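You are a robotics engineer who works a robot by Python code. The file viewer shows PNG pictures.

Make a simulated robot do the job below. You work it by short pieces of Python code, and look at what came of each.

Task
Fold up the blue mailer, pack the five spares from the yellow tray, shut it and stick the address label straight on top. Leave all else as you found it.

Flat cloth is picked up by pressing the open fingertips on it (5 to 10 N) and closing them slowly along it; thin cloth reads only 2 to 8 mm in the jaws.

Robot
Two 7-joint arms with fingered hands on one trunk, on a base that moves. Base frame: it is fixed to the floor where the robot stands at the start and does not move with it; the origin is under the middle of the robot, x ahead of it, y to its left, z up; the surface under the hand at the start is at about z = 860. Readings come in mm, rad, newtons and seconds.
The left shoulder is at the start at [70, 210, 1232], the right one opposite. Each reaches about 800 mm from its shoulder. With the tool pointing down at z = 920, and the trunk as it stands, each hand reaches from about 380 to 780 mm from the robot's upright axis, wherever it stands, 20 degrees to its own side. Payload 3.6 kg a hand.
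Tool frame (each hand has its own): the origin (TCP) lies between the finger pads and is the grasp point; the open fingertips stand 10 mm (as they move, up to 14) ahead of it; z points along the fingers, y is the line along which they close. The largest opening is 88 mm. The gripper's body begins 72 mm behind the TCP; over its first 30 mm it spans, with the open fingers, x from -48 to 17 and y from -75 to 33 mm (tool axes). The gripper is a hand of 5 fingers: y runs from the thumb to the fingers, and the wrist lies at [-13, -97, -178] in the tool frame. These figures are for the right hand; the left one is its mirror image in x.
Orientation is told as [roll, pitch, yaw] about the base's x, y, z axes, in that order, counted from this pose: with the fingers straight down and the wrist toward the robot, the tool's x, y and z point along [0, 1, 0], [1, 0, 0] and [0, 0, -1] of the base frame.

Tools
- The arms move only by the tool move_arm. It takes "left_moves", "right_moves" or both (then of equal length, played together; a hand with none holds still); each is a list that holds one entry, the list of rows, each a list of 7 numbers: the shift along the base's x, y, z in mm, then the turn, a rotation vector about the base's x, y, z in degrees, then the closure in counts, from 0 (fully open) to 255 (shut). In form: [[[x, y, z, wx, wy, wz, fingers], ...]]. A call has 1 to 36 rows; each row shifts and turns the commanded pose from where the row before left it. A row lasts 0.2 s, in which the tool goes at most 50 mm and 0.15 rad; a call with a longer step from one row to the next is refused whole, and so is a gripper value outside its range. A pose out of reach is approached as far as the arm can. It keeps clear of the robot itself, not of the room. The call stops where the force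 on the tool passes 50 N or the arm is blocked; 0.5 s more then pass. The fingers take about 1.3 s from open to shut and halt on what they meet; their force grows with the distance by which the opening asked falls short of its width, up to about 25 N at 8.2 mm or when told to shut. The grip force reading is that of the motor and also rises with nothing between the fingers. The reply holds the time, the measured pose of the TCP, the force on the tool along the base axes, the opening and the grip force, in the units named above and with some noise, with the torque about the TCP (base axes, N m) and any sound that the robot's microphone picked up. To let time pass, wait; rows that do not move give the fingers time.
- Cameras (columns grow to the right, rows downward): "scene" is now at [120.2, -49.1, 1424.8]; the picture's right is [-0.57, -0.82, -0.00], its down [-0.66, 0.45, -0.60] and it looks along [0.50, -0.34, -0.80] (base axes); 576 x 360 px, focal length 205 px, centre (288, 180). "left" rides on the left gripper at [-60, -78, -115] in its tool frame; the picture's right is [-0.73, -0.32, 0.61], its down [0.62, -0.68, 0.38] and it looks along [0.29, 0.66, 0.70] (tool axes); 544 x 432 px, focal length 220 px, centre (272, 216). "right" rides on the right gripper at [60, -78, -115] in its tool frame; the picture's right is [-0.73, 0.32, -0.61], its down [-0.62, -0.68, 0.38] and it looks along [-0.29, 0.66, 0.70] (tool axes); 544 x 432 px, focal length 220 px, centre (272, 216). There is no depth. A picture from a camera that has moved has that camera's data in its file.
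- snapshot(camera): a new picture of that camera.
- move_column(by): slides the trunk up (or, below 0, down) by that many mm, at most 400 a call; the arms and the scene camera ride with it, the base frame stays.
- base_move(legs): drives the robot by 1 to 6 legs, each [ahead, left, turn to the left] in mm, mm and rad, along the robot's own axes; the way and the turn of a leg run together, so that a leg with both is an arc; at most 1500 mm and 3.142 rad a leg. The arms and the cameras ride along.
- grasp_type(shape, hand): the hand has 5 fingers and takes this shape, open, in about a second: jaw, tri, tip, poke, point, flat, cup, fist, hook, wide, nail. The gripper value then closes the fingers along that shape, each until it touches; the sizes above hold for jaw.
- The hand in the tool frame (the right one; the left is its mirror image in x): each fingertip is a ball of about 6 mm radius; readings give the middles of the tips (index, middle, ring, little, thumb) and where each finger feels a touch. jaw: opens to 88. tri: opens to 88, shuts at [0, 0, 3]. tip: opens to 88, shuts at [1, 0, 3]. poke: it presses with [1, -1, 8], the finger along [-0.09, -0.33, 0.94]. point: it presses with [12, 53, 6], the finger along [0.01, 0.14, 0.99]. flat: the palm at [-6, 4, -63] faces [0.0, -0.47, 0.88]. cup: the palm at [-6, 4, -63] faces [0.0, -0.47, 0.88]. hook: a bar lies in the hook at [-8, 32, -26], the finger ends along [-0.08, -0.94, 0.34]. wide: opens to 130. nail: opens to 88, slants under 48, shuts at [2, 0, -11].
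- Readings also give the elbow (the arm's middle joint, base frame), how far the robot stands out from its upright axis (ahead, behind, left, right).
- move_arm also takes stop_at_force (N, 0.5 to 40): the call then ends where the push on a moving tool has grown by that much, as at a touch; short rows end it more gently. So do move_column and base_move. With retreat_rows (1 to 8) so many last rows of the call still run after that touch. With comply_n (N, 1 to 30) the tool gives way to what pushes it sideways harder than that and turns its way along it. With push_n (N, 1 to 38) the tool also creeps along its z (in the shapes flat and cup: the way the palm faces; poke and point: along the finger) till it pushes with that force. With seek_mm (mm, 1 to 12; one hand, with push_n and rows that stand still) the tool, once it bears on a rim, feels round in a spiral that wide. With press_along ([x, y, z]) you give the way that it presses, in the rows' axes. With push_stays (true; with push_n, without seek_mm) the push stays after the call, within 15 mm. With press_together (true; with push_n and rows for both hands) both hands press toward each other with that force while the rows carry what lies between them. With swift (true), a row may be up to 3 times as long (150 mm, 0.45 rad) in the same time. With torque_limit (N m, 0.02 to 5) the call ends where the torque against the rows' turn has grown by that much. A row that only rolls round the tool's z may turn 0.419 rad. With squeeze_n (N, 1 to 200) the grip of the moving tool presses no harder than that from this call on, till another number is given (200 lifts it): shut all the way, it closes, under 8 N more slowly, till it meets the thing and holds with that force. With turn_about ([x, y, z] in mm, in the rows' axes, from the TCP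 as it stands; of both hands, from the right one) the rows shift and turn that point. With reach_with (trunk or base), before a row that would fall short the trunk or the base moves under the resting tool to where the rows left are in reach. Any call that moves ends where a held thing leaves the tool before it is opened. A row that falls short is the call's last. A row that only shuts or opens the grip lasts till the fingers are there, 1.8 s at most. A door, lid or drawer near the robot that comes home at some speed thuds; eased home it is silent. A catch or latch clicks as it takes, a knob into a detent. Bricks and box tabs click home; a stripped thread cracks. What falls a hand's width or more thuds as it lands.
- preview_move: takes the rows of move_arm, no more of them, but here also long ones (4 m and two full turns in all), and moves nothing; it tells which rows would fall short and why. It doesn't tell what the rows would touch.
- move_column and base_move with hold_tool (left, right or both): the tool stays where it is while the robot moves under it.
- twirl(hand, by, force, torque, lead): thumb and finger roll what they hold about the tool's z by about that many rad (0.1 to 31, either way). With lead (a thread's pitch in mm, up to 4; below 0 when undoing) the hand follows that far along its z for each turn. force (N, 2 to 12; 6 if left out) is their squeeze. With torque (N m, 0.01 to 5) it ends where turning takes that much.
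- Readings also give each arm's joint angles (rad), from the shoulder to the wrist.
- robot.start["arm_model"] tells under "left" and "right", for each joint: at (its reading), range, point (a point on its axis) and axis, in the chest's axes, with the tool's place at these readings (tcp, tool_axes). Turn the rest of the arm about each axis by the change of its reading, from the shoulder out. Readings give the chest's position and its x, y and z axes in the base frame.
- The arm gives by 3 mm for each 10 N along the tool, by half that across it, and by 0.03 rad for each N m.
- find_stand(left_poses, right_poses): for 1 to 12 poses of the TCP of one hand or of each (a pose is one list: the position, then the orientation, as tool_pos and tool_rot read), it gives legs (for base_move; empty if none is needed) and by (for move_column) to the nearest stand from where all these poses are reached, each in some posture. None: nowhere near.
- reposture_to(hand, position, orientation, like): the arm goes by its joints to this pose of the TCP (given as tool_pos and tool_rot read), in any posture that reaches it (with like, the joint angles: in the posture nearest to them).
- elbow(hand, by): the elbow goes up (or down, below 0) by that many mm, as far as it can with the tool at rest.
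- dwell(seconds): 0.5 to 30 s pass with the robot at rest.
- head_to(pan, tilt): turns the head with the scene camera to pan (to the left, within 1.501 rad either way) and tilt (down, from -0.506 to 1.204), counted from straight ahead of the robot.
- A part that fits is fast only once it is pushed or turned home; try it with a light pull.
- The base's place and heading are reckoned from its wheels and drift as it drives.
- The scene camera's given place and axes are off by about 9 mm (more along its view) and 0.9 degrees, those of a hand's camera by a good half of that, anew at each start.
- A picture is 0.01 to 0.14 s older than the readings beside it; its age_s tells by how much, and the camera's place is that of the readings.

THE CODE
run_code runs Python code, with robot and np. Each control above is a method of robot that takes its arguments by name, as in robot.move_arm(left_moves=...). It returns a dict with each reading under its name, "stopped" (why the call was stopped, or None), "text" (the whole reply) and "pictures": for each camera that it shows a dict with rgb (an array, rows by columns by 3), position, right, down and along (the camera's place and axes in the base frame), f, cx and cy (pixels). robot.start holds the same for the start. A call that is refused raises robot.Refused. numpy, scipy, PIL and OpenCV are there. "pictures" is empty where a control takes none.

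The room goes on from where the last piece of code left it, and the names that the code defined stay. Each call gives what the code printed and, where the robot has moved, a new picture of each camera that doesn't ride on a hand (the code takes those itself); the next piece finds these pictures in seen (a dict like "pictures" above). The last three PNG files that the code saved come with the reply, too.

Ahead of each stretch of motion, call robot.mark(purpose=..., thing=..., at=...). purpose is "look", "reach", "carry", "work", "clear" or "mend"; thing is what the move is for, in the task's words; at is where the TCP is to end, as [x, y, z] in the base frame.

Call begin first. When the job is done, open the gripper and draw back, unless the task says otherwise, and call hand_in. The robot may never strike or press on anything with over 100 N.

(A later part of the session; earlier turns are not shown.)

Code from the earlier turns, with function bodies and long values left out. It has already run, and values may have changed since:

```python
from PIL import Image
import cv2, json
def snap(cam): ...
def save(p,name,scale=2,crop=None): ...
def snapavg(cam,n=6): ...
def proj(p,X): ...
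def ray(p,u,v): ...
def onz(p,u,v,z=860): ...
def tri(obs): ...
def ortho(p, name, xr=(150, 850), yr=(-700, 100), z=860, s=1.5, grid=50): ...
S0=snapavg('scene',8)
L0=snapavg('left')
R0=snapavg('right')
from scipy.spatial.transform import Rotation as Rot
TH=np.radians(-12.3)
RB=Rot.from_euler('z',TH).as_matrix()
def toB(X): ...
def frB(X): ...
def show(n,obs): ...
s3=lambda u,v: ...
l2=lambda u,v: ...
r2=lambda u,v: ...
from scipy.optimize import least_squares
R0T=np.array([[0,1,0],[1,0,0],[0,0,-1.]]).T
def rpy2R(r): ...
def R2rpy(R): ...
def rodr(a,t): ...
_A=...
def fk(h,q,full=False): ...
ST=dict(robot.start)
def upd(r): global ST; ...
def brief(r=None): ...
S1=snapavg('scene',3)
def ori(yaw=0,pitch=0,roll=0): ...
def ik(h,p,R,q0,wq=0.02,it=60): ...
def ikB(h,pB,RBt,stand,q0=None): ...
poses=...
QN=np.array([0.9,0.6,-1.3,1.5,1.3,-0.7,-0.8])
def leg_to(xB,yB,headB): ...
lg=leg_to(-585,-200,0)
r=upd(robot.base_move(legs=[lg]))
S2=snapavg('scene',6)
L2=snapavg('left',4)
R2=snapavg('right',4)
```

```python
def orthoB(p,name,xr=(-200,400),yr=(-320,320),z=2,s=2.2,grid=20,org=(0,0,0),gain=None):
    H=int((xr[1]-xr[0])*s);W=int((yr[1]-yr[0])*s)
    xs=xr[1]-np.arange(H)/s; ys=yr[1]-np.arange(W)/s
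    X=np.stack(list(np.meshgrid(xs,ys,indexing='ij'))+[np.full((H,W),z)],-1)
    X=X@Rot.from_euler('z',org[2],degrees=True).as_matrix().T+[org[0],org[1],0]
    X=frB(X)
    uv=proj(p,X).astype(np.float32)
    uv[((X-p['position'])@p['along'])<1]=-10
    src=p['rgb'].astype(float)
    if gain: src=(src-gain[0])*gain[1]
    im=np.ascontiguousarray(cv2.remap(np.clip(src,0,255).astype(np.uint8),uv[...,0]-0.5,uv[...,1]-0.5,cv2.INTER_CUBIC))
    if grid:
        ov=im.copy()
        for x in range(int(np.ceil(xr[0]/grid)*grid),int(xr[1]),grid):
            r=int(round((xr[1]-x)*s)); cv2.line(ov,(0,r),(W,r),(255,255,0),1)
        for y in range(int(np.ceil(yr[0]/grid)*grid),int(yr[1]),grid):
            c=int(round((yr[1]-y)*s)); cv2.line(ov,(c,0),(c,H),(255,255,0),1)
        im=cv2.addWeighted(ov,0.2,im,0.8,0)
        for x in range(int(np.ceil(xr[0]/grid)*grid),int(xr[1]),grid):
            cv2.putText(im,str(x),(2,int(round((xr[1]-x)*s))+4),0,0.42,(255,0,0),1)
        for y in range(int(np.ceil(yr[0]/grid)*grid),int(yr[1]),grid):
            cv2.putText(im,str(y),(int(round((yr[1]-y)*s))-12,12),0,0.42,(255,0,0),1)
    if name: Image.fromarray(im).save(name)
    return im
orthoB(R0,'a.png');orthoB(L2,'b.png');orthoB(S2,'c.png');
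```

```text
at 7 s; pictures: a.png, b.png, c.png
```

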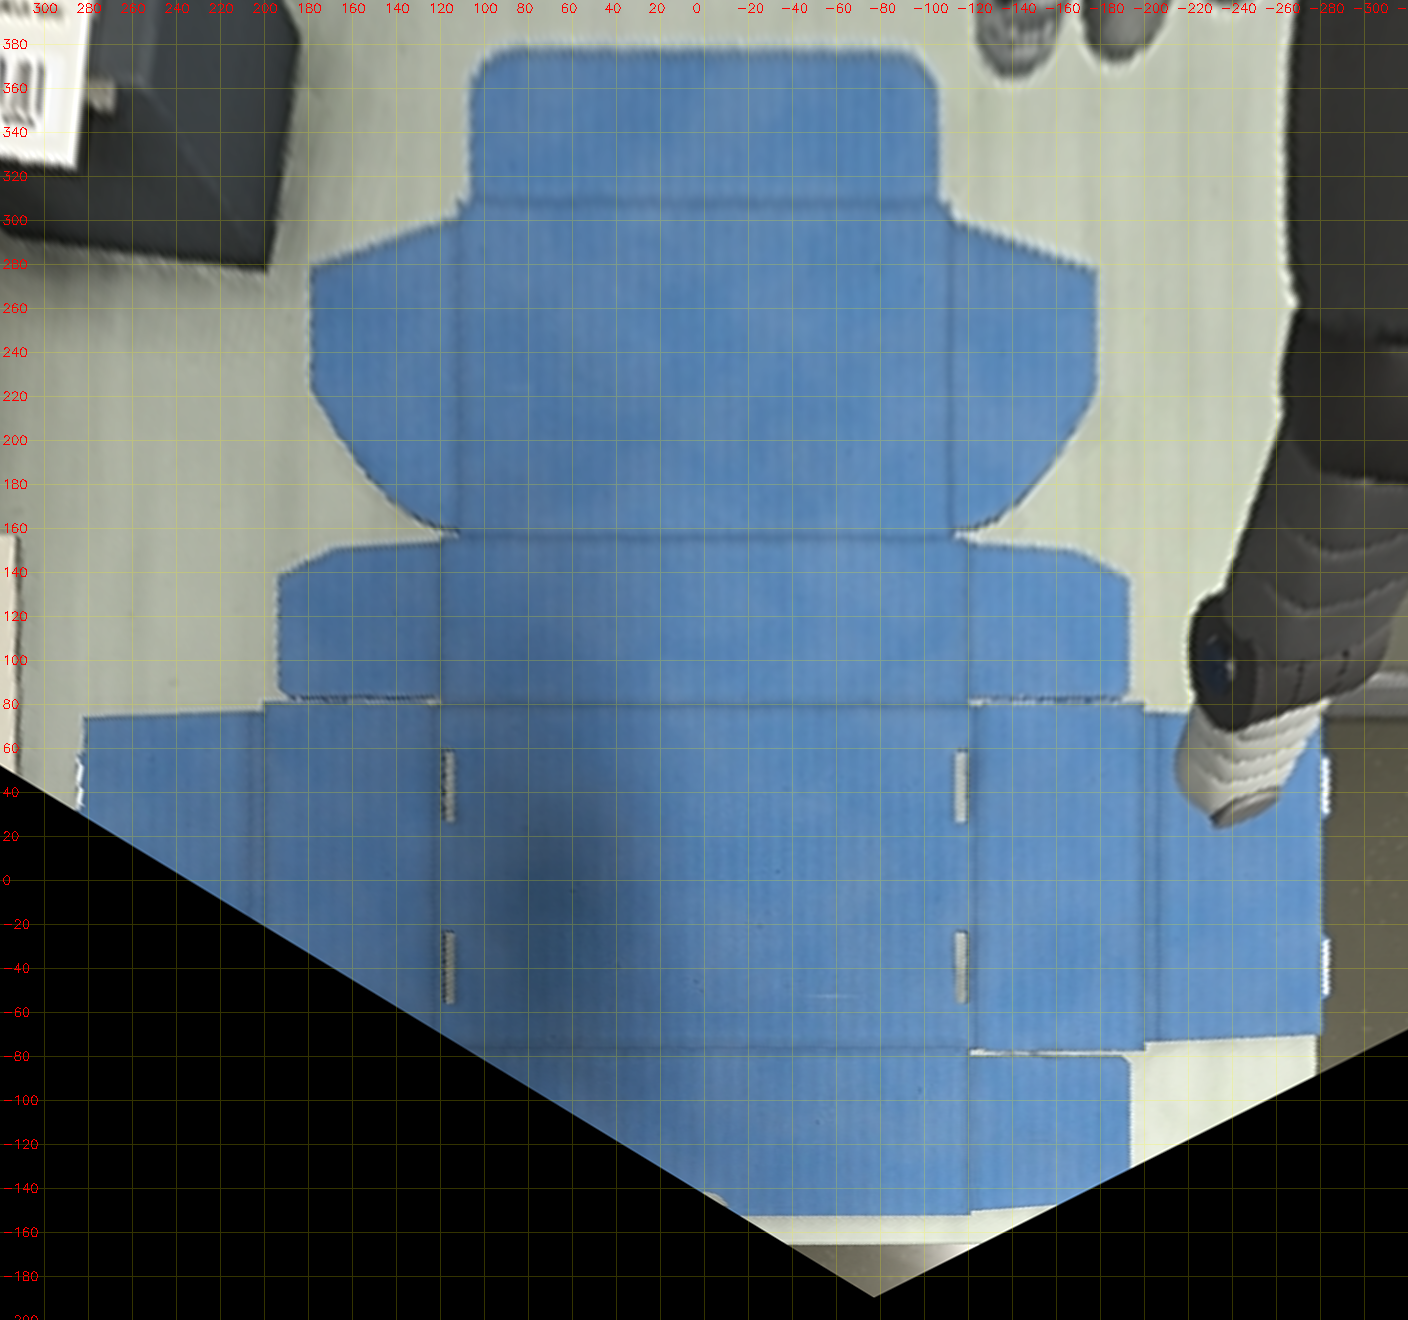

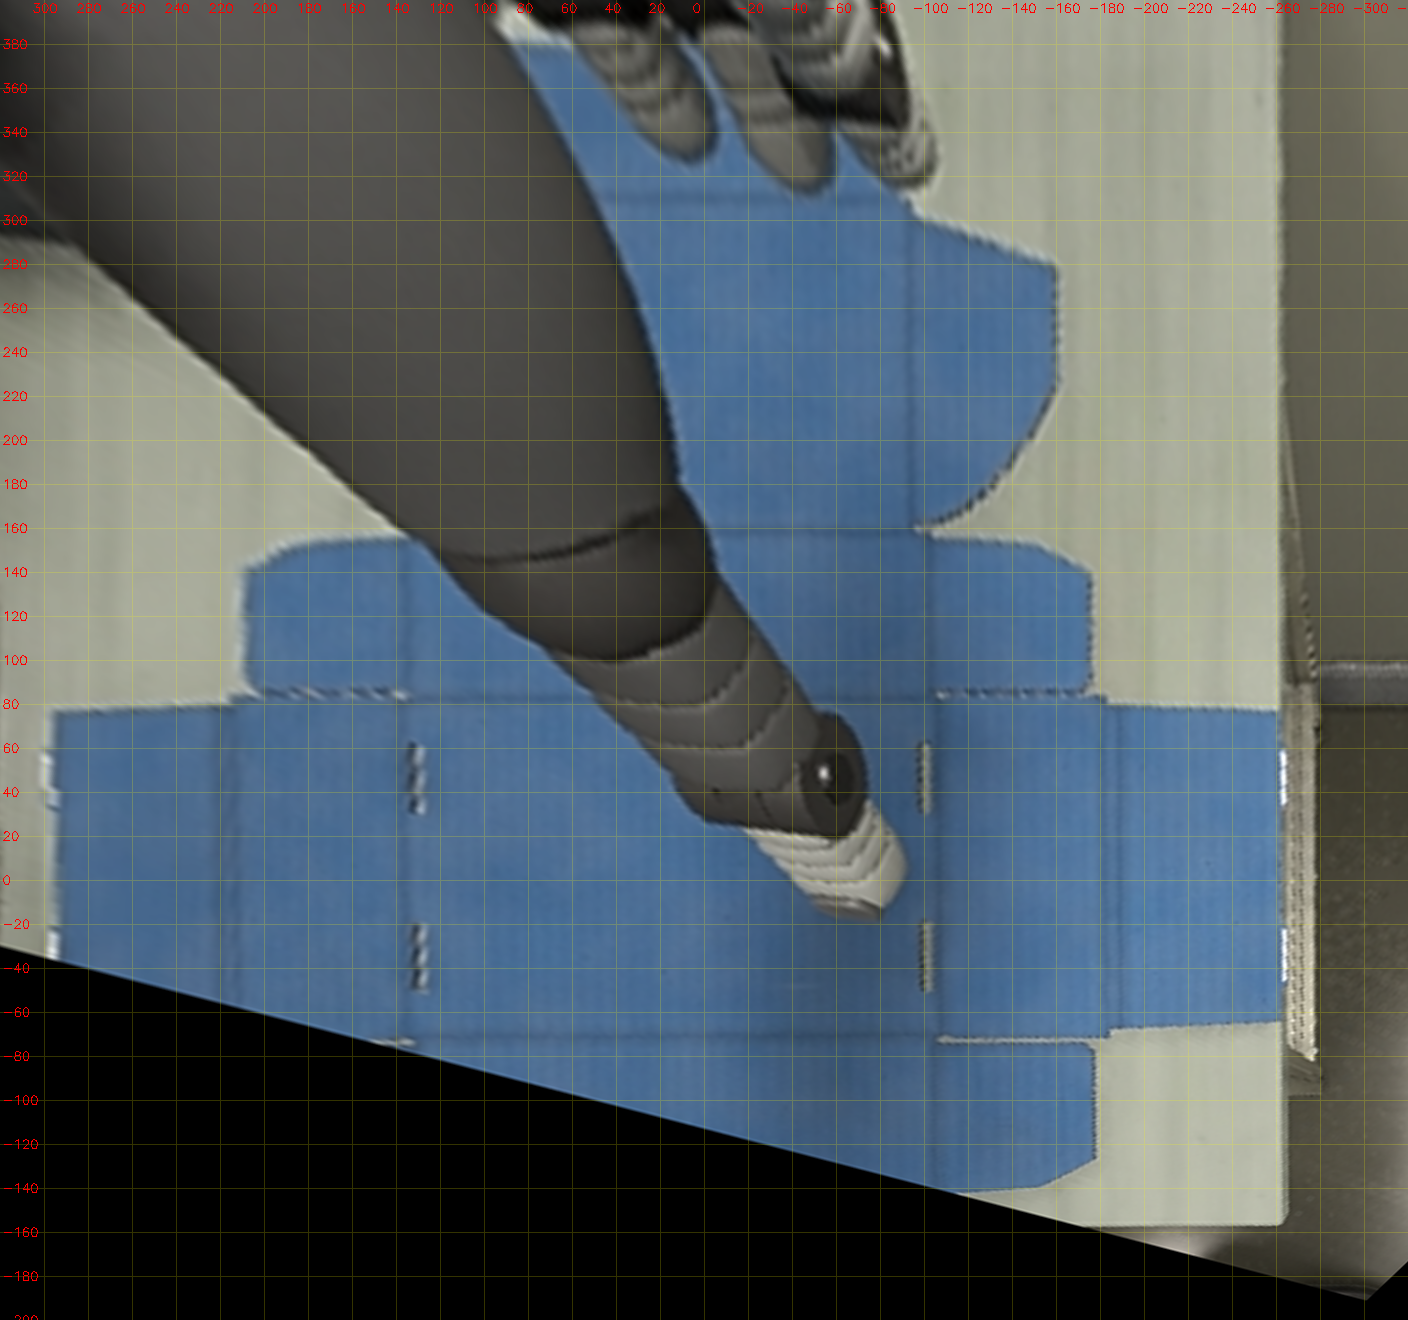

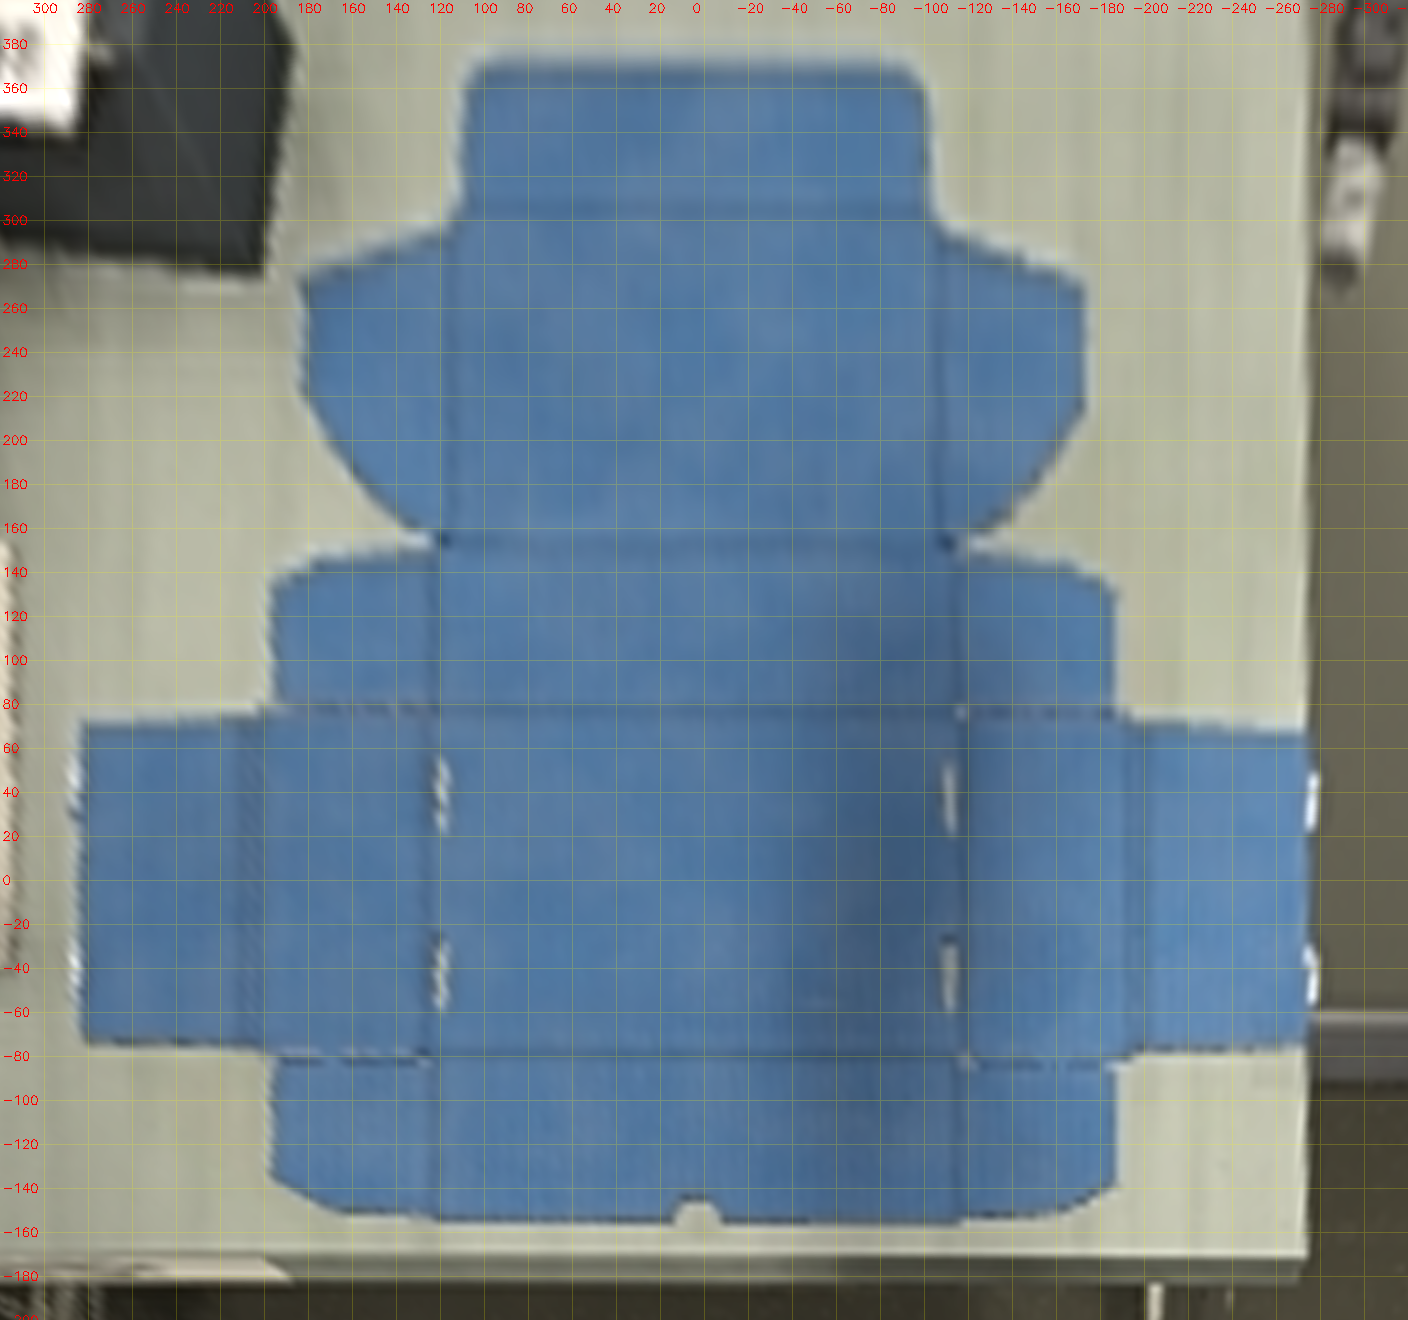

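```python
from scipy.spatial.transform import Slerp
from scipy.interpolate import PchipInterpolator
def poseB(h,r=None):
    r=r or ST
    return toB(r[h+'_tool_pos']),RB.T@rpy2R(r[h+'_tool_rot'])
GRIP={'left':0,'right':0}
def eul(R): return Rot.from_matrix(R@R0T.T).as_euler('xyz',degrees=True)[::-1].round(1)
def dense(wps,v=40,w=0.13,ease=True,n=None,smooth=True):
    "wps: list of (p,R,g) incl. start; returns poses along a smooth path, one for each row"
    P=np.array([x[0] for x in wps],float);Rs=Rot.from_matrix([x[1] for x in wps]);G=np.array([x[2] for x in wps],float)
    d=[max(np.linalg.norm(P[i+1]-P[i])/v,(Rs[i+1]*Rs[i].inv()).magnitude()/w,abs(G[i+1]-G[i])/45,1e-3) for i in range(len(P)-1)]
    s=np.r_[0,np.cumsum(d)]
    fp=PchipInterpolator(s,P) if smooth and len(P)>2 else (lambda t:np.array([np.interp(t,s,P[:,k]) for k in range(3)]).T)
    sl=Slerp(s,Rs)
    N=n or int(np.ceil(s[-1]+(2 if ease and s[-1]>2 else 0)))
    while True:
        st=np.ones(N)
        if ease and N>=5: st[0]=st[-1]=0.35;st[1]=st[-2]=0.75
        t=np.clip(np.r_[0,np.cumsum(st)]/st.sum()*s[-1],0,s[-1])
        pp=fp(t);rr=sl(t);gg=np.interp(t,s,G)
        if np.linalg.norm(np.diff(pp,axis=0),axis=1).max()<49.5 and (rr[1:]*rr[:-1].inv()).magnitude().max()<0.148:break
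        N+=1
    return [(pp[i],rr[i].as_matrix(),gg[i]) for i in range(N+1)]
def torows(ps):
    rows=[]
    for a,b in zip(ps[:-1],ps[1:]):
        rows.append([float(x) for x in RB@(b[0]-a[0])]+[float(x) for x in RB@Rot.from_matrix(b[1]@a[1].T).as_rotvec(degrees=True)]+[int(round(b[2]))])
    return rows
CMD={'left':None,'right':None}
def cur(h):
    if CMD[h] is not None: return (CMD[h][0].copy(),CMD[h][1].copy(),GRIP[h])
    p,R=poseB(h);return (p,R,GRIP[h])
def fill(h,wps):
    out=[cur(h)]
    for x in wps:
        x=list(x)+[None]*(3-len(x));l=out[-1]
        out.append((l[0] if x[0] is None else np.array(x[0],float),l[1] if x[1] is None else x[1],l[2] if x[2] is None else x[2]))
    return out
LOG=[]
def go(left=None,right=None,purpose=None,thing='blue mailer',v=40,w=0.13,ease=True,n=None,preview=False,smooth=True,quiet=False,**kw):
    W={h:fill(h,x) for h,x in(('left',left),('right',right)) if x is not None}
    D={h:dense(W[h],v,w,ease,n,smooth) for h in W}
    while len({len(d) for d in D.values()})>1:
        N=max(len(d) for d in D.values())-1;D={h:dense(W[h],v,w,ease,N,smooth) for h in W}
    rows={h+'_moves':[torows(D[h])] for h in D}
    N=len(list(D.values())[0])-1
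    if preview:
        r=robot.preview_move(**{k:[x[0][:36]] for k,x in rows.items()});print(N,'rows;',r['text']);return D
    h0=list(D)[-1]
    if purpose: robot.mark(purpose=purpose,thing=thing,at=[float(x) for x in frB(D[h0][-1][0])])
    for i in range(0,N,36):
        r=upd(robot.move_arm(**{k:[x[0][i:i+36]] for k,x in rows.items()},**kw));LOG.append(r)
        if r['stopped']:break
    for h in D:
        GRIP[h]=int(round(D[h][-1][2]));CMD[h]=None
    if not quiet:
        brief(r)
        for h in D: print(' err',h,(poseB(h)[0]-D[h][-1][0]).round(1),np.round(Rot.from_matrix(poseB(h)[1]@D[h][-1][1].T).as_rotvec(degrees=True),1))
        extra=[l for l in r['text'].split('\n') if not any(l.startswith(k) for k in KN)]
        if extra:print(extra)
    return r
KN=['time_s','left_tool','right_tool','left_contact','right_contact','left_wrist','right_wrist','left_finger','right_finger','left_grasp','right_grasp','left_shape','right_shape','left_joint','right_joint','left_elbow','right_elbow','trunk travel','robot x','stands out','chest ','head pan']
def tips(h,pose=None):
    p,R=(pose or poseB(h))[:2];return np.array(ST[h+'_fingertips'])@R.T+p
for pt in(-3,0,3):
    print(pt,tips('left',(np.zeros(3),ori(-90,pt,40))).round(1).tolist())
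RH=ori(-90,-2,40)
D=go(left=[((0,40,45),RH)],preview=True)
```

```text
-3 [[-2.7, -48.7, -2.1], [8.4, -50.3, 5.7], [17.1, -48.4, 18.3], [17.1, -46.0, 37.6], [0.9, 49.6, -3.3]]
0 [[-2.7, -48.5, -4.7], [8.4, -50.5, 3.0], [17.1, -49.3, 15.8], [17.1, -47.9, 35.1], [0.9, 49.7, -0.7]]
3 [[-2.7, -48.2, -7.2], [8.4, -50.6, 0.4], [17.1, -50.1, 13.2], [17.1, -49.7, 32.6], [0.9, 49.7, 1.9]]
15 rows; every row is in reach
left fingertips at the last pose, as now bent (base frame): [[352.0, -384.0, 902.0], [363.0, -387.0, 910.0], [372.0, -389.0, 921.0], [372.0, -386.0, 942.0], [376.0, -288.0, 902.0]]
at 7 s; pictures: scene
```

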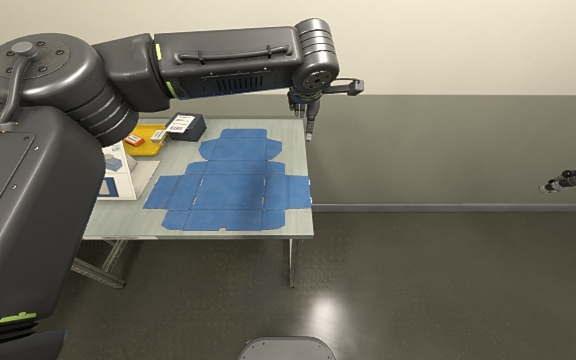

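```python
RH=ori(-90,-2.3,40)
r=go(left=[((0,40,32),RH)],purpose='reach')
print(toB(r['left_elbow']))
S3=snapavg('scene',6);L3=snapavg('left',4);ST3=dict(ST)
save(S3,'a.png',3);save(L3,'b.png',2)
```

```text
t 11.2 stopped None
left B [-0.7 38.5 31.7] rot [ 0.699 -0.038 -1.788] F [1.3 0.5 0. ] gap 87.6 gf 0.0 q [ 1.59  0.9  -2.28  1.51  0.26  0.24  0.27]
right B [-270.5 -661.5  284.1] rot [ 0.004  0.002 -0.221] F [-0.1  0.6 -0.1] gap 87.7 gf 0.0 q [-1.14  1.1   1.64  2.2   1.58 -1.41  0.16]
 err left [-0.7 -1.5 -0.3] [ 0.1 -0.  -0.1]
["left joints allow a turn about the tool's z of: [3.84, -1.92]"]
[-311.66065409  243.18907602  355.4       ]
at 11 s; pictures: scene, a.png, b.png
```

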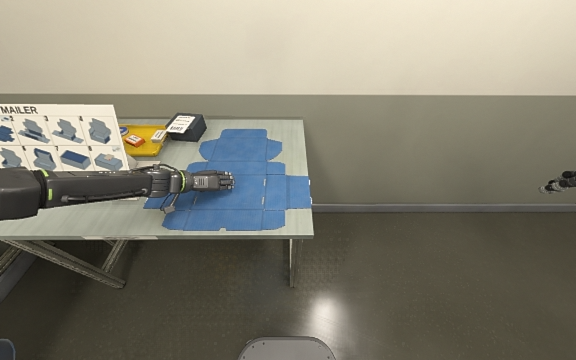

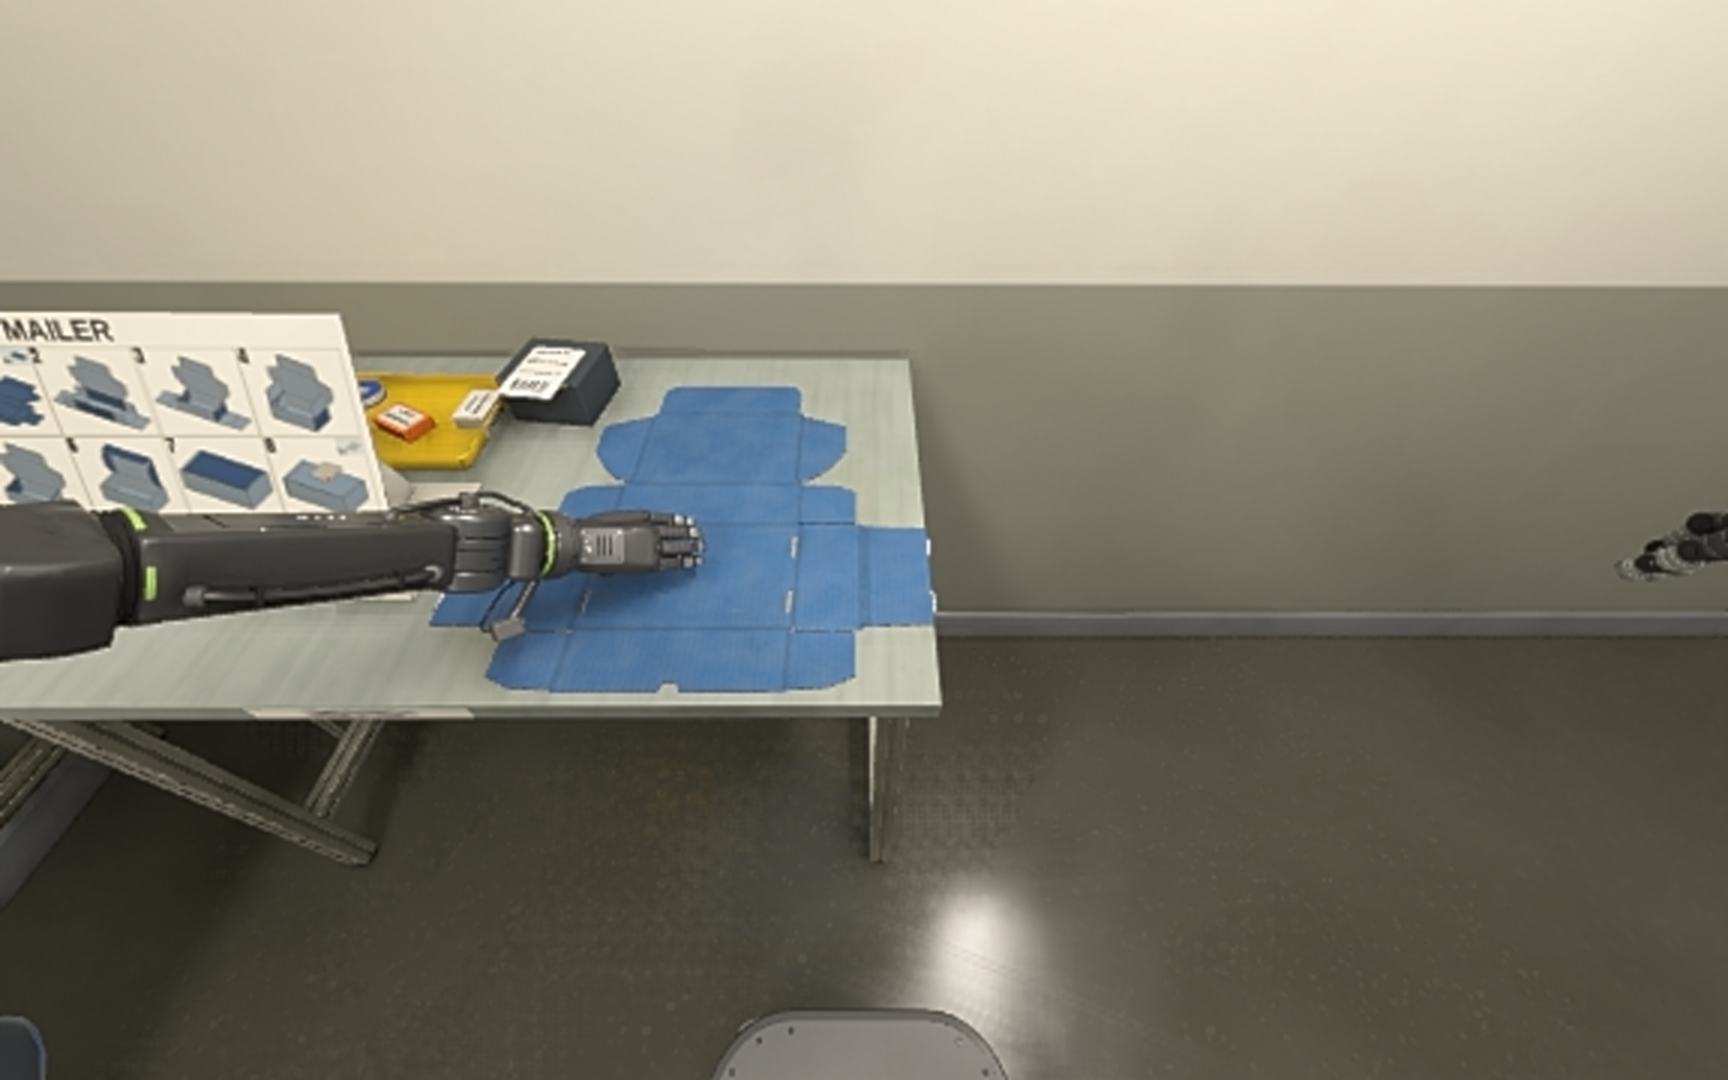

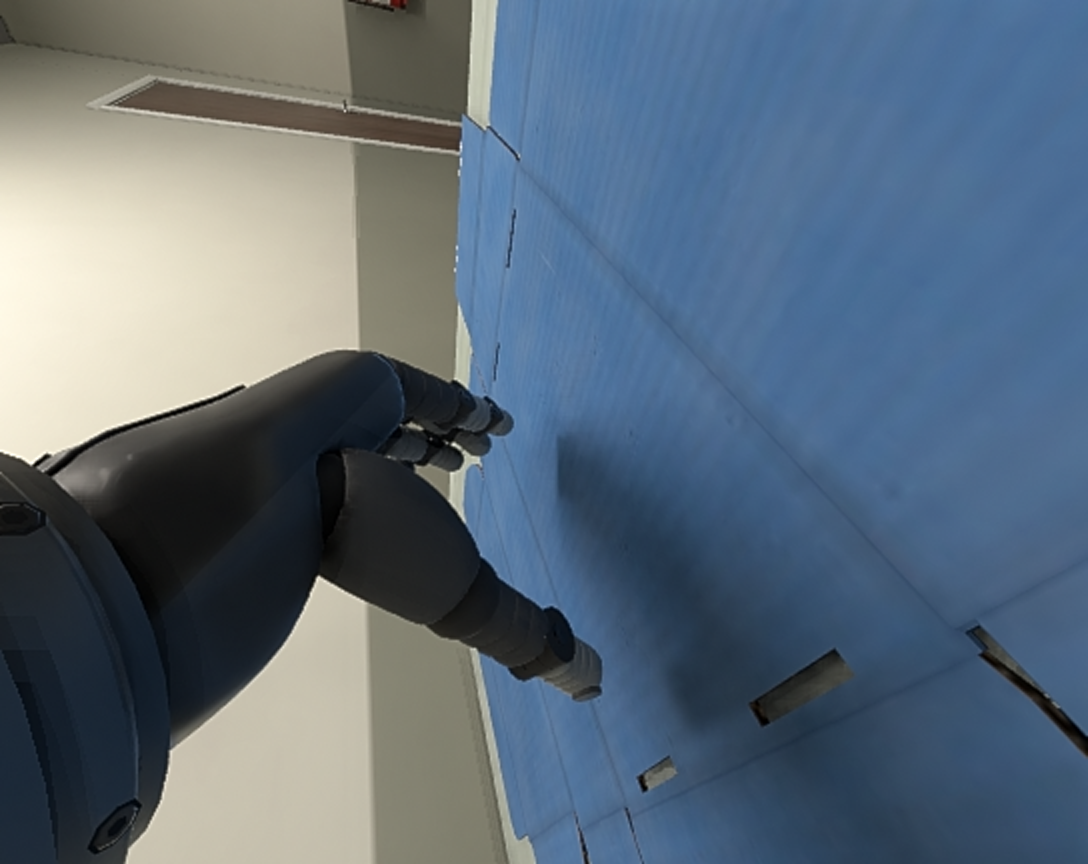

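```python
DIM=dict(a=78.,b=122.5,e=120.,H=76.,Ho=77.5,st=6.,Hi=75.,lid=152.,lw=112.,fl=70.)
def Tm(R=np.eye(3),t=(0,0,0)):
    T=np.eye(4);T[:3,:3]=R;T[:3,3]=t;return T
def hinge(T,o,d,ang):
    "child frame: x outward (d in the parent's plane), z = inner face normal; folded by ang (deg) toward +z"
    d=np.array([d[0],d[1],0.]);y=np.cross([0,0,1.],d)
    return T@Tm(np.c_[d,y,[0,0,1.]]@Rot.from_euler('y',-ang,degrees=True).as_matrix(),[o[0],o[1],0])
ANG0=dict(F=0,B=0,eFL=0,eFR=0,eBL=0,eBR=0,L=0,R=0,sL=0,sR=0,iL=0,iR=0,lid=0,wL=0,wR=0,flap=0)
def boxmodel(pose,ang=None,z=2.0,D=DIM):
    A={**ANG0,**(ang or {})};a,b,e,H=D['a'],D['b'],D['e'],D['H']
    T0=Tm(Rot.from_euler('z',pose[2],degrees=True).as_matrix(),[pose[0],pose[1],z]);M={}
    M['base']=(T0,[(a,b),(a,-b),(-a,-b),(-a,b)])
    for sx in(1,-1):
        for sy in(1,-1): M['slot%d%d'%(sx,sy)]=(T0,[(sx*25,sy*114),(sx*57,sy*114),(sx*57,sy*119.5),(sx*25,sy*119.5)])
    TF=hinge(T0,(-a,0),(-1,0),A['F']);TB=hinge(T0,(a,0),(1,0),A['B'])
    M['F']=(TF,[(0,e),(H,e),(H,11),(H-10,6),(H-10,-6),(H,-11),(H,-e),(0,-e)]);M['B']=(TB,[(0,e),(H,e),(H,-e),(0,-e)])
    ear=[(3.5,0),(3.5,69),(7,73),(58.5,73),(71,48),(74,0)]
    for n,T,s in(('eFL',TF,-1),('eFR',TF,1),('eBL',TB,1),('eBR',TB,-1)):
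        M[n]=(hinge(T,(0,s*e),(0,s),A[n]),[(v,-s*u) for u,v in ear])
    for n,s in(('L',1),('R',-1)):
        T1=hinge(T0,(0,s*b),(0,s),A[n]);M[n]=(T1,[(0,79),(D['Ho'],79),(D['Ho'],-79),(0,-79)])
        T2=hinge(T1,(D['Ho'],0),(1,0),A['s'+n]);M['s'+n]=(T2,[(0,75),(D['st'],75),(D['st'],-75),(0,-75)])
        T3=hinge(T2,(D['st'],0),(1,0),A['i'+n]);h=D['Hi']
        M['i'+n]=(T3,[(0,75),(h,72),(h,54),(h+3,53),(h+3,29),(h,28),(h,-28),(h+3,-29),(h+3,-53),(h,-54),(h,-72),(0,-75)])
    TL=hinge(TB,(H,0),(1,0),A['lid']);l,lw=D['lid'],D['lw'];M['lid']=(TL,[(0,lw),(l,lw),(l,-lw),(0,-lw)])
    wing=[(2,0),(5,15),(18,32),(40,51),(69,67),(122,67),(144,0)]
    for n,s in(('wL',1),('wR',-1)): M[n]=(hinge(TL,(0,s*lw),(0,s),A[n]),[(v,-s*u) for u,v in wing])
    f=D['fl'];M['flap']=(hinge(TL,(l,0),(1,0),A['flap']),[(0,106),(f-18,106),(f-5,101),(f,88),(f,-88),(f-5,-101),(f-18,-106),(0,-106)])
    return {k:(T,np.c_[np.array(P,float),np.zeros(len(P))]@T[:3,:3].T+T[:3,3]) for k,(T,P) in M.items()}
CAL={c:np.zeros(6) for c in('scene','left','right')}
def corr(p,c,cal=None):
    d=(cal or CAL)[c];R=np.c_[p['right'],p['down'],p['along']];q=dict(p)
    q['position']=p['position']+R@d[:3];R=R@Rot.from_rotvec(np.radians(d[3:])).as_matrix()
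    q['right'],q['down'],q['along']=R.T;return q
def drawline(im,p,A,B,s,crop,col,th=1):
    t=np.linspace(0,1,12)[:,None];X=frB(A+(B-A)*t);ok=((X-p['position'])@p['along'])>8
    if ok.sum()<2:return
    uv=(proj(p,X[ok])-crop[:2])*s-0.5
    cv2.polylines(im,[np.int32(np.clip(uv,-1e4,1e4)*16)],False,col,th,cv2.LINE_AA,4)
def overlay(p,M,name,s=3,crop=None,pts=None,only=None,gain=1.0):
    h,w=p['rgb'].shape[:2];crop=np.array(crop or(0,0,w,h))
    im=cv2.resize(np.clip(p['rgb']*gain,0,255).astype(np.uint8)[crop[1]:crop[3],crop[0]:crop[2]],None,fx=s,fy=s,interpolation=cv2.INTER_CUBIC)
    ov=im.copy()
    for k,(T,P) in (M or {}).items():
        if only and k not in only: continue
        for i in range(len(P)): drawline(ov,p,P[i],P[(i+1)%len(P)],s,crop,(255,60,0))
    for X in (pts if pts is not None else []):
        if (frB(X)-p['position'])@p['along']>5:
            uv=(proj(p,frB(X))-crop[:2])*s;cv2.circle(ov,(int(uv[0]),int(uv[1])),3,(0,255,0),-1)
    im=cv2.addWeighted(ov,0.7,im,0.3,0)
    if name:Image.fromarray(im).save(name)
    return im
# edge samples of the flat blank's outline: (point, outward normal)
def outline_samples(M,step=12):
    out=[]
    sel={'F':[1,5],'eFL':[2,3,4],'eFR':[2,3,4],'eBL':[2,3,4],'eBR':[2,3,4],'iL':[0,5,10],'iR':[0,10],'wL':[4,5],'wR':[4,5],'flap':[0,3,6]}
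    for k,es in sel.items():
        T,P=M[k];c=P.mean(0)
        for i in es:
            A,B=P[i],P[(i+1)%len(P)];L=np.linalg.norm(B-A);n=np.cross((B-A)/L,T[:3,2]);n*=np.sign(n@((A+B)/2-c))
            m=max(1,int(L/step))
            for j in range(m): out.append((A+(B-A)*(0.15+0.7*(j+0.5)/m),n,(B-A)/L))
    return out
from scipy.ndimage import map_coordinates
def find_edges(p,samples,rng=6):
    im=p['rgb'].astype(float);bl=(im[...,2]-im[...,0])/(im.sum(-1)/3+20);res=[]
    for j,(X,n,t) in enumerate(samples):
        if (frB(X)-p['position'])@p['along']<15:continue
        u=proj(p,frB(X));tt=proj(p,frB(X+t))-u;nn=np.array([-tt[1],tt[0]]);nn/=np.linalg.norm(nn)
        if nn@(proj(p,frB(X+n))-u)<0:nn=-nn
        s=np.arange(-rng-3,rng+3.01,0.25);Q=u+s[:,None]*nn
        if Q.min()<1 or Q[:,0].max()>im.shape[1]-1 or Q[:,1].max()>im.shape[0]-1:continue
        pr=map_coordinates(bl,[Q[:,1]-.5,Q[:,0]-.5],order=1);rr=map_coordinates(im[...,0],[Q[:,1]-.5,Q[:,0]-.5],order=1)
        best=None
        for i in range(12,len(s)-13):
            if pr[i-12:i-8].mean()>0.3 and pr[i+9:i+13].mean()<0.08 and rr[i+9:i+13].mean()>120:
                mid=(rr[i-12:i-8].mean()+rr[i+9:i+13].mean())/2
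                if rr[i]<=mid<rr[i+1]:
                    si=s[i]+0.25*(mid-rr[i])/(rr[i+1]-rr[i])
                    if best is None or abs(si)<abs(best):best=si
        if best is not None:res.append((j,u+best*nn,nn))
    return res
pics=[('scene',S0,0),('scene',S1,0),('right',R0,0),('left',L0,0),('scene',S2,1),('left',L2,1),('right',R2,1)]
SM=outline_samples(boxmodel((0,0,0),z=0));SX=np.array([s[0] for s in SM])
# hand-picked close points in L3 (top edges of the left slots, base corners)
extra=[('left',L3,1,(-57,114,0),(836/2,649/2)),('left',L3,1,(-57,119.5,0),(854/2,674/2)),('left',L3,1,(-25,114,0),(749/2,703/2)),('left',L3,1,(-25,119.5,0),(763/2,726/2)),
('left',L3,1,(25,114,0),(670/2,756/2)),('left',L3,1,(57,119.5,0),(644/2,793/2)),('left',L3,1,(-78,-120,0),(519/2,159/2)),('left',L3,1,(-41,-117,0),(511.5/2,238/2)),('left',L3,1,(41,-117,0),(497/2,362/2))]
def unpack(x): return dict(scene=x[0:6],left=x[6:12],right=x[12:18]),[x[18:21],x[21:24]],x[24],x[25]
def place(X,pose,z,sc): return (np.asarray(X,float)*sc)@Rot.from_euler('z',pose[2],degrees=True).as_matrix().T+[pose[0],pose[1],z]
x=np.zeros(26);x[24]=2;x[25]=1;x[22]=8;x[7]=0
for it,rng in enumerate((10,6,3,2)):
    cal,ps,z,sc=unpack(x);E=[]
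    for c,p,k in pics:
        Rz=Rot.from_euler('z',ps[k][2],degrees=True).as_matrix()
        E.append(find_edges(corr(p,c,cal),[(place(a,ps[k],z,sc),Rz@b,Rz@t) for a,b,t in SM],rng))
    def res(x,split=False):
        cal,ps,z,sc=unpack(x);out=[]
        for (c,p,k),e in zip(pics,E):
            if not e: out.append(np.zeros(0));continue
            uv=proj(corr(p,c,cal),frB(place(SX[[a[0] for a in e]],ps[k],z,sc)))
            out.append(((uv-np.array([a[1] for a in e]))*np.array([a[2] for a in e])).sum(1)/0.6)
        out.append(np.concatenate([(proj(corr(p,c,cal),frB(place(X,ps[k],z,sc)))-uv)/1.5 for c,p,k,X,uv in extra]))
        if split:return out
        return np.concatenate(out+[x[0:3]/[4,4,7],x[3:6]/.5,x[6:9]/3,x[9:12]/.3,x[12:15]/3,x[15:18]/.3,[(z-2)/5],(ps[0]-ps[1])/[8,8,.5]])
    x=least_squares(res,x,loss='soft_l1').x
print([(len(o),round(float(np.sqrt(np.mean(o**2))),2)) for o in res(x,True) if len(o)])
cal,ps,z,sc=unpack(x);print({k:v.round(2) for k,v in cal.items()},np.round(ps,1),z,sc)
CAL=cal;XC=x.copy()
M=boxmodel(ps[1],z=z);overlay(corr(L3,'left'),M,'a.png',2,pts=tips('left'));overlay(corr(L2,'left'),M,'b.png',3,(150,180,480,432));overlay(corr(S3,'scene'),M,'c.png',7,(130,110,330,250),pts=tips('left'));
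```

```text
[(125, 0.27), (81, 0.34), (87, 0.4), (37, 0.76), (124, 0.29), (60, 0.38), (15, 1.25), (18, 0.73)]
{'scene': array([ 0.71, -5.6 ,  4.31, -0.2 ,  0.05, -0.51]), 'left': array([  3.67,  -5.12, -10.11,  -0.27,   0.81,  -0.17]), 'right': array([-0.87,  5.93,  1.72,  0.28, -0.16, -0.22])} [[-2.6 -4.   0.4]
 [-3.3  0.5  0.3]] 5.188762775247645 0.9832821347763391
at 11 s; pictures: a.png, b.png, c.png
```

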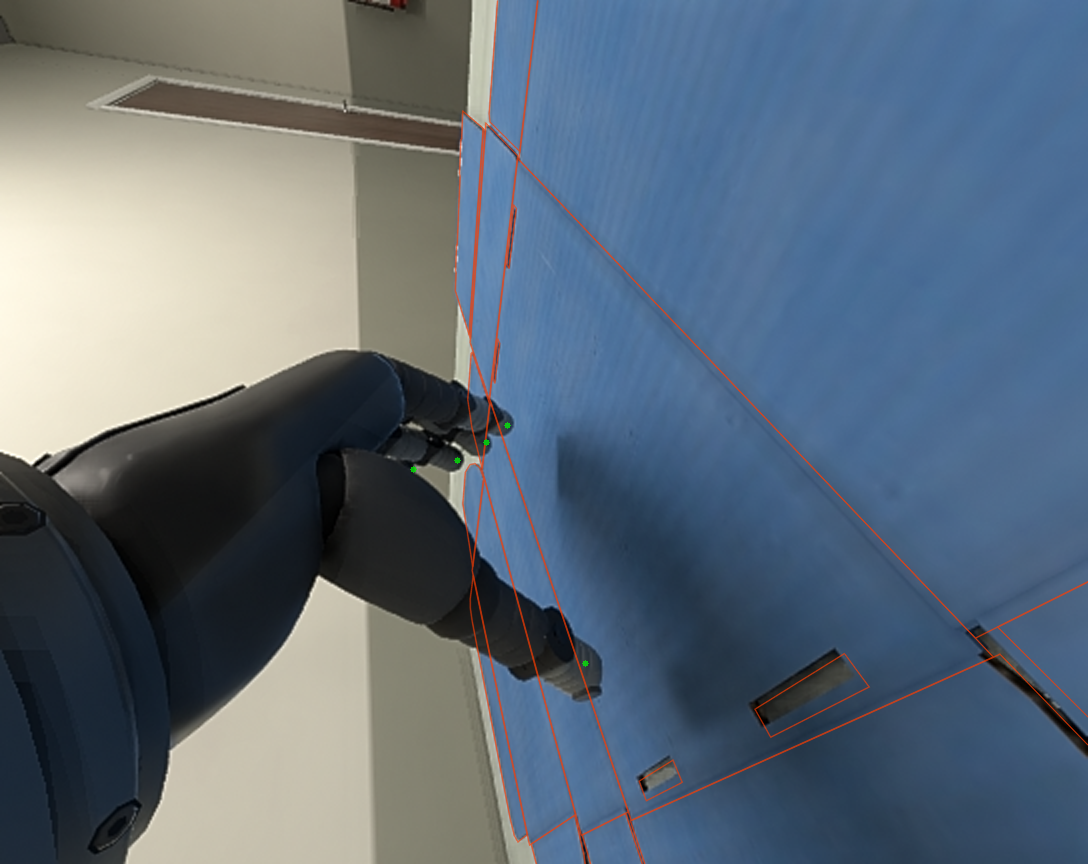

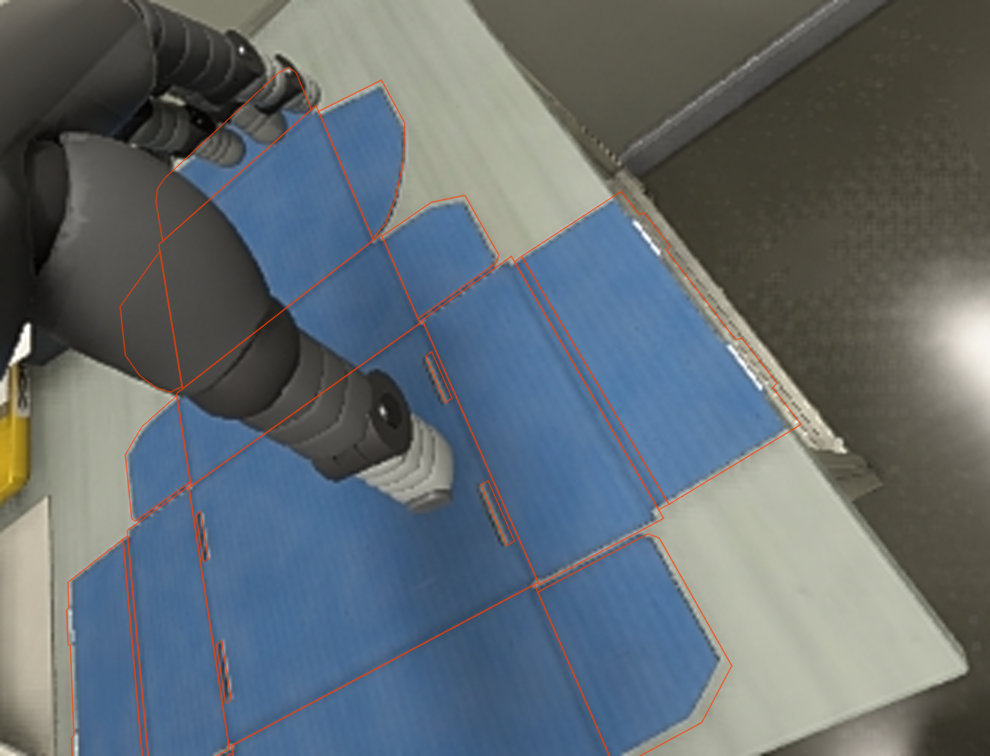

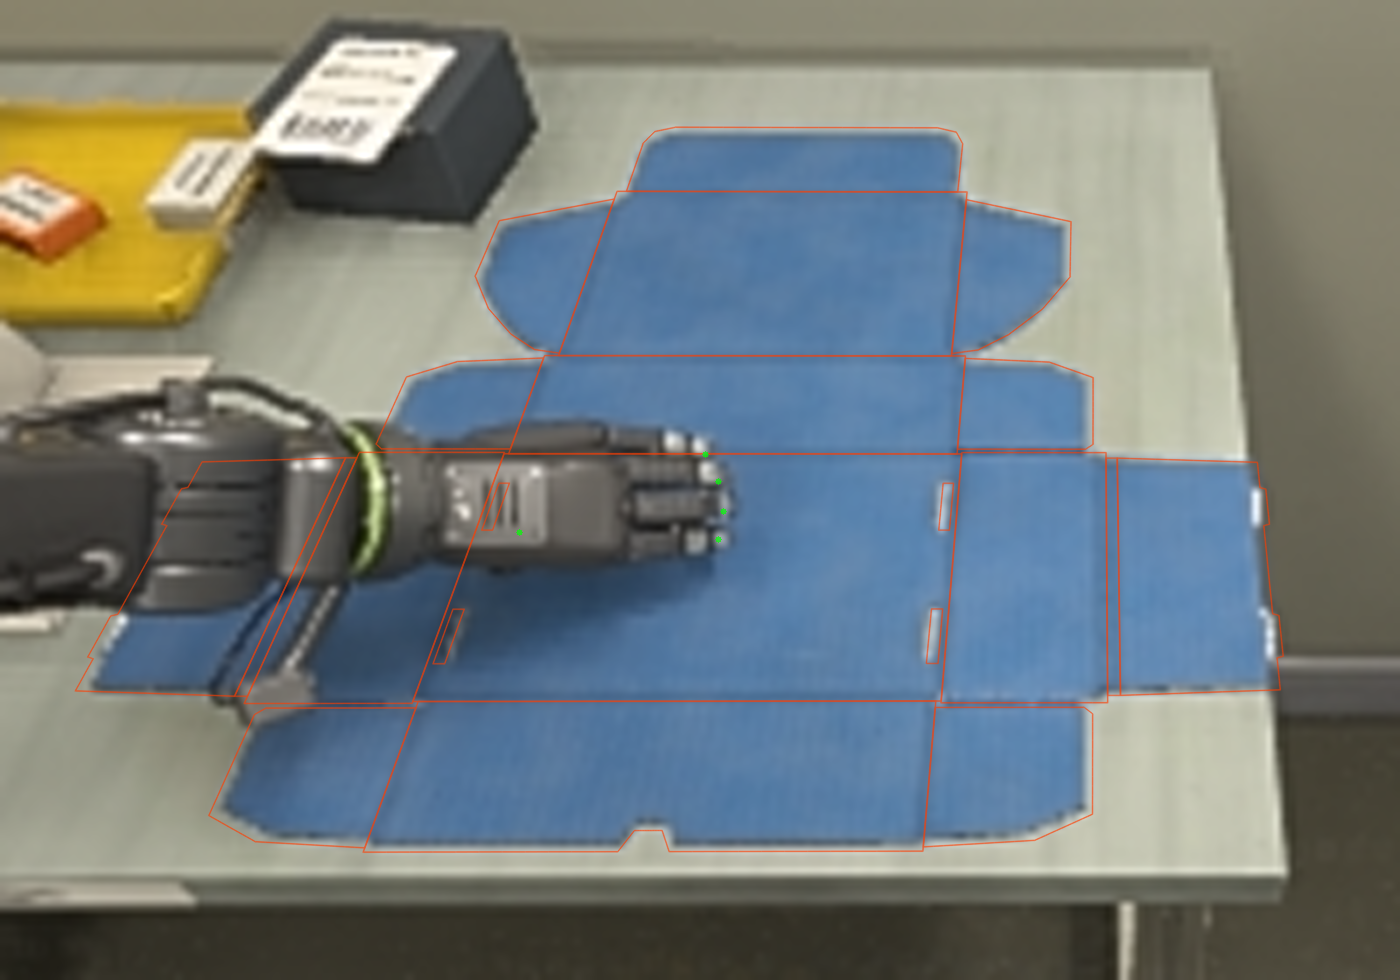

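```python
r=go(left=[((-2,40,4),RH)],purpose='reach',v=4,stop_at_force=3,ease=False)
print(tips('left').round(1));print(r['text'])
L4=snapavg('left',4);ST4=dict(ST);save(L4,'b.png',2)
```

```text
t 13.2 stopped stopped in row 7 (left hand): the force on the tool changed by as much as was asked; the commanded pose now lies on the row's line, as far along as the tool got
left B [-2.7 38.3 11.4] rot [ 0.699 -0.038 -1.788] F [ 0.4 -0.1  1.2] gap 81.5 gf 0.0 q [ 1.5   0.89 -2.22  1.46  0.26  0.25  0.23]
right B [-270.3 -661.5  284. ] rot [ 0.004  0.002 -0.221] F [-0.8 -0.2  0.4] gap 87.7 gf 0.0 q [-1.14  1.1   1.64  2.2   1.58 -1.41  0.16]
 err left [-0.7 -1.7  7.4] [ 0.1 -0.  -0.1]
['left_touch: [[-8.0, 49.3, 5.8], -, -, -, [-2.3, -51.0, 5.3]]', "left joints allow a turn about the tool's z of: [3.84, -1.745]", "stopped in row 7 (left hand): the force on the tool changed by as much as was asked; the commanded pose now lies on the row's line, as far along as the tool got"]
[[ -5.6 -10.3   8.6]
 [  5.6 -12.1  16.3]
 [ 14.2 -10.4  29. ]
 [ 14.3  -8.3  48.3]
 [ -1.8  89.9   9. ]]
time_s: 13.2
left_tool_pos: [363.5, -337.0, 871.4]
left_tool_rot: [0.699, -0.038, -1.788]
left_contact_force: [0.4, -0.2, 1.2]
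left_wrist_torque: [0.02, 0.02, -0.01]
left_finger_gap: 81.5
left_grasp_force: 0.0
left_shape: jaw
left_fingertips: [[-5.1, 48.5, 1.8], [8.4, 50.5, 3.1], [23.2, 49.3, -1.1], [35.7, 47.9, -15.9], [0.3, -51.7, 0.8]]
left_touch: [[-8.0, 49.3, 5.8], -, -, -, [-2.3, -51.0, 5.3]]
left_joint angles: [1.499, 0.888, -2.222, 1.463, 0.264, 0.251, 0.232]
left_elbow: [108.1, -75.7, 1203.2]
right_tool_pos: [-47.0, -963.7, 1144.0]
right_tool_rot: [0.004, 0.002, -0.221]
right_contact_force: [-0.8, 0.0, 0.4]
right_wrist_torque: [-0.01, -0.01, 0.0]
right_finger_gap: 87.7
right_grasp_force: 0.0
right_shape: jaw
right_fingertips: [[5.7, 48.7, 2.1], [-9.4, 50.1, 2.3], [-23.4, 50.5, -0.7], [-35.8, 47.0, -15.9], [-0.4, -49.5, 0.9]]
right_joint angles: [-1.145, 1.101, 1.637, 2.199, 1.576, -1.407, 0.162]
right_elbow: [-402.6, -913.6, 1187.1]
left joints allow a turn about the tool's z of: [3.84, -1.745]
trunk travel left (down, up): [-769.0, 171.0]
robot x, y, heading: [-257.9, -439.2, -0.219]
stands out: [615.0, 267.0, 508.0, 557.0]
chest position: [-259.8, -438.3, 1233.5]
chest axes: [[0.976, -0.2178, -0.0017], [0.2178, 0.976, 0.0005], [0.0016, -0.0008, 1.0]]
head pan, tilt: [-0.002, 0.848]
stopped in row 7 (left hand): the force on the tool changed by as much as was asked; the commanded pose now lies on the row's line, as far along as the tool got
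at 14 s; pictures: scene, b.png
```

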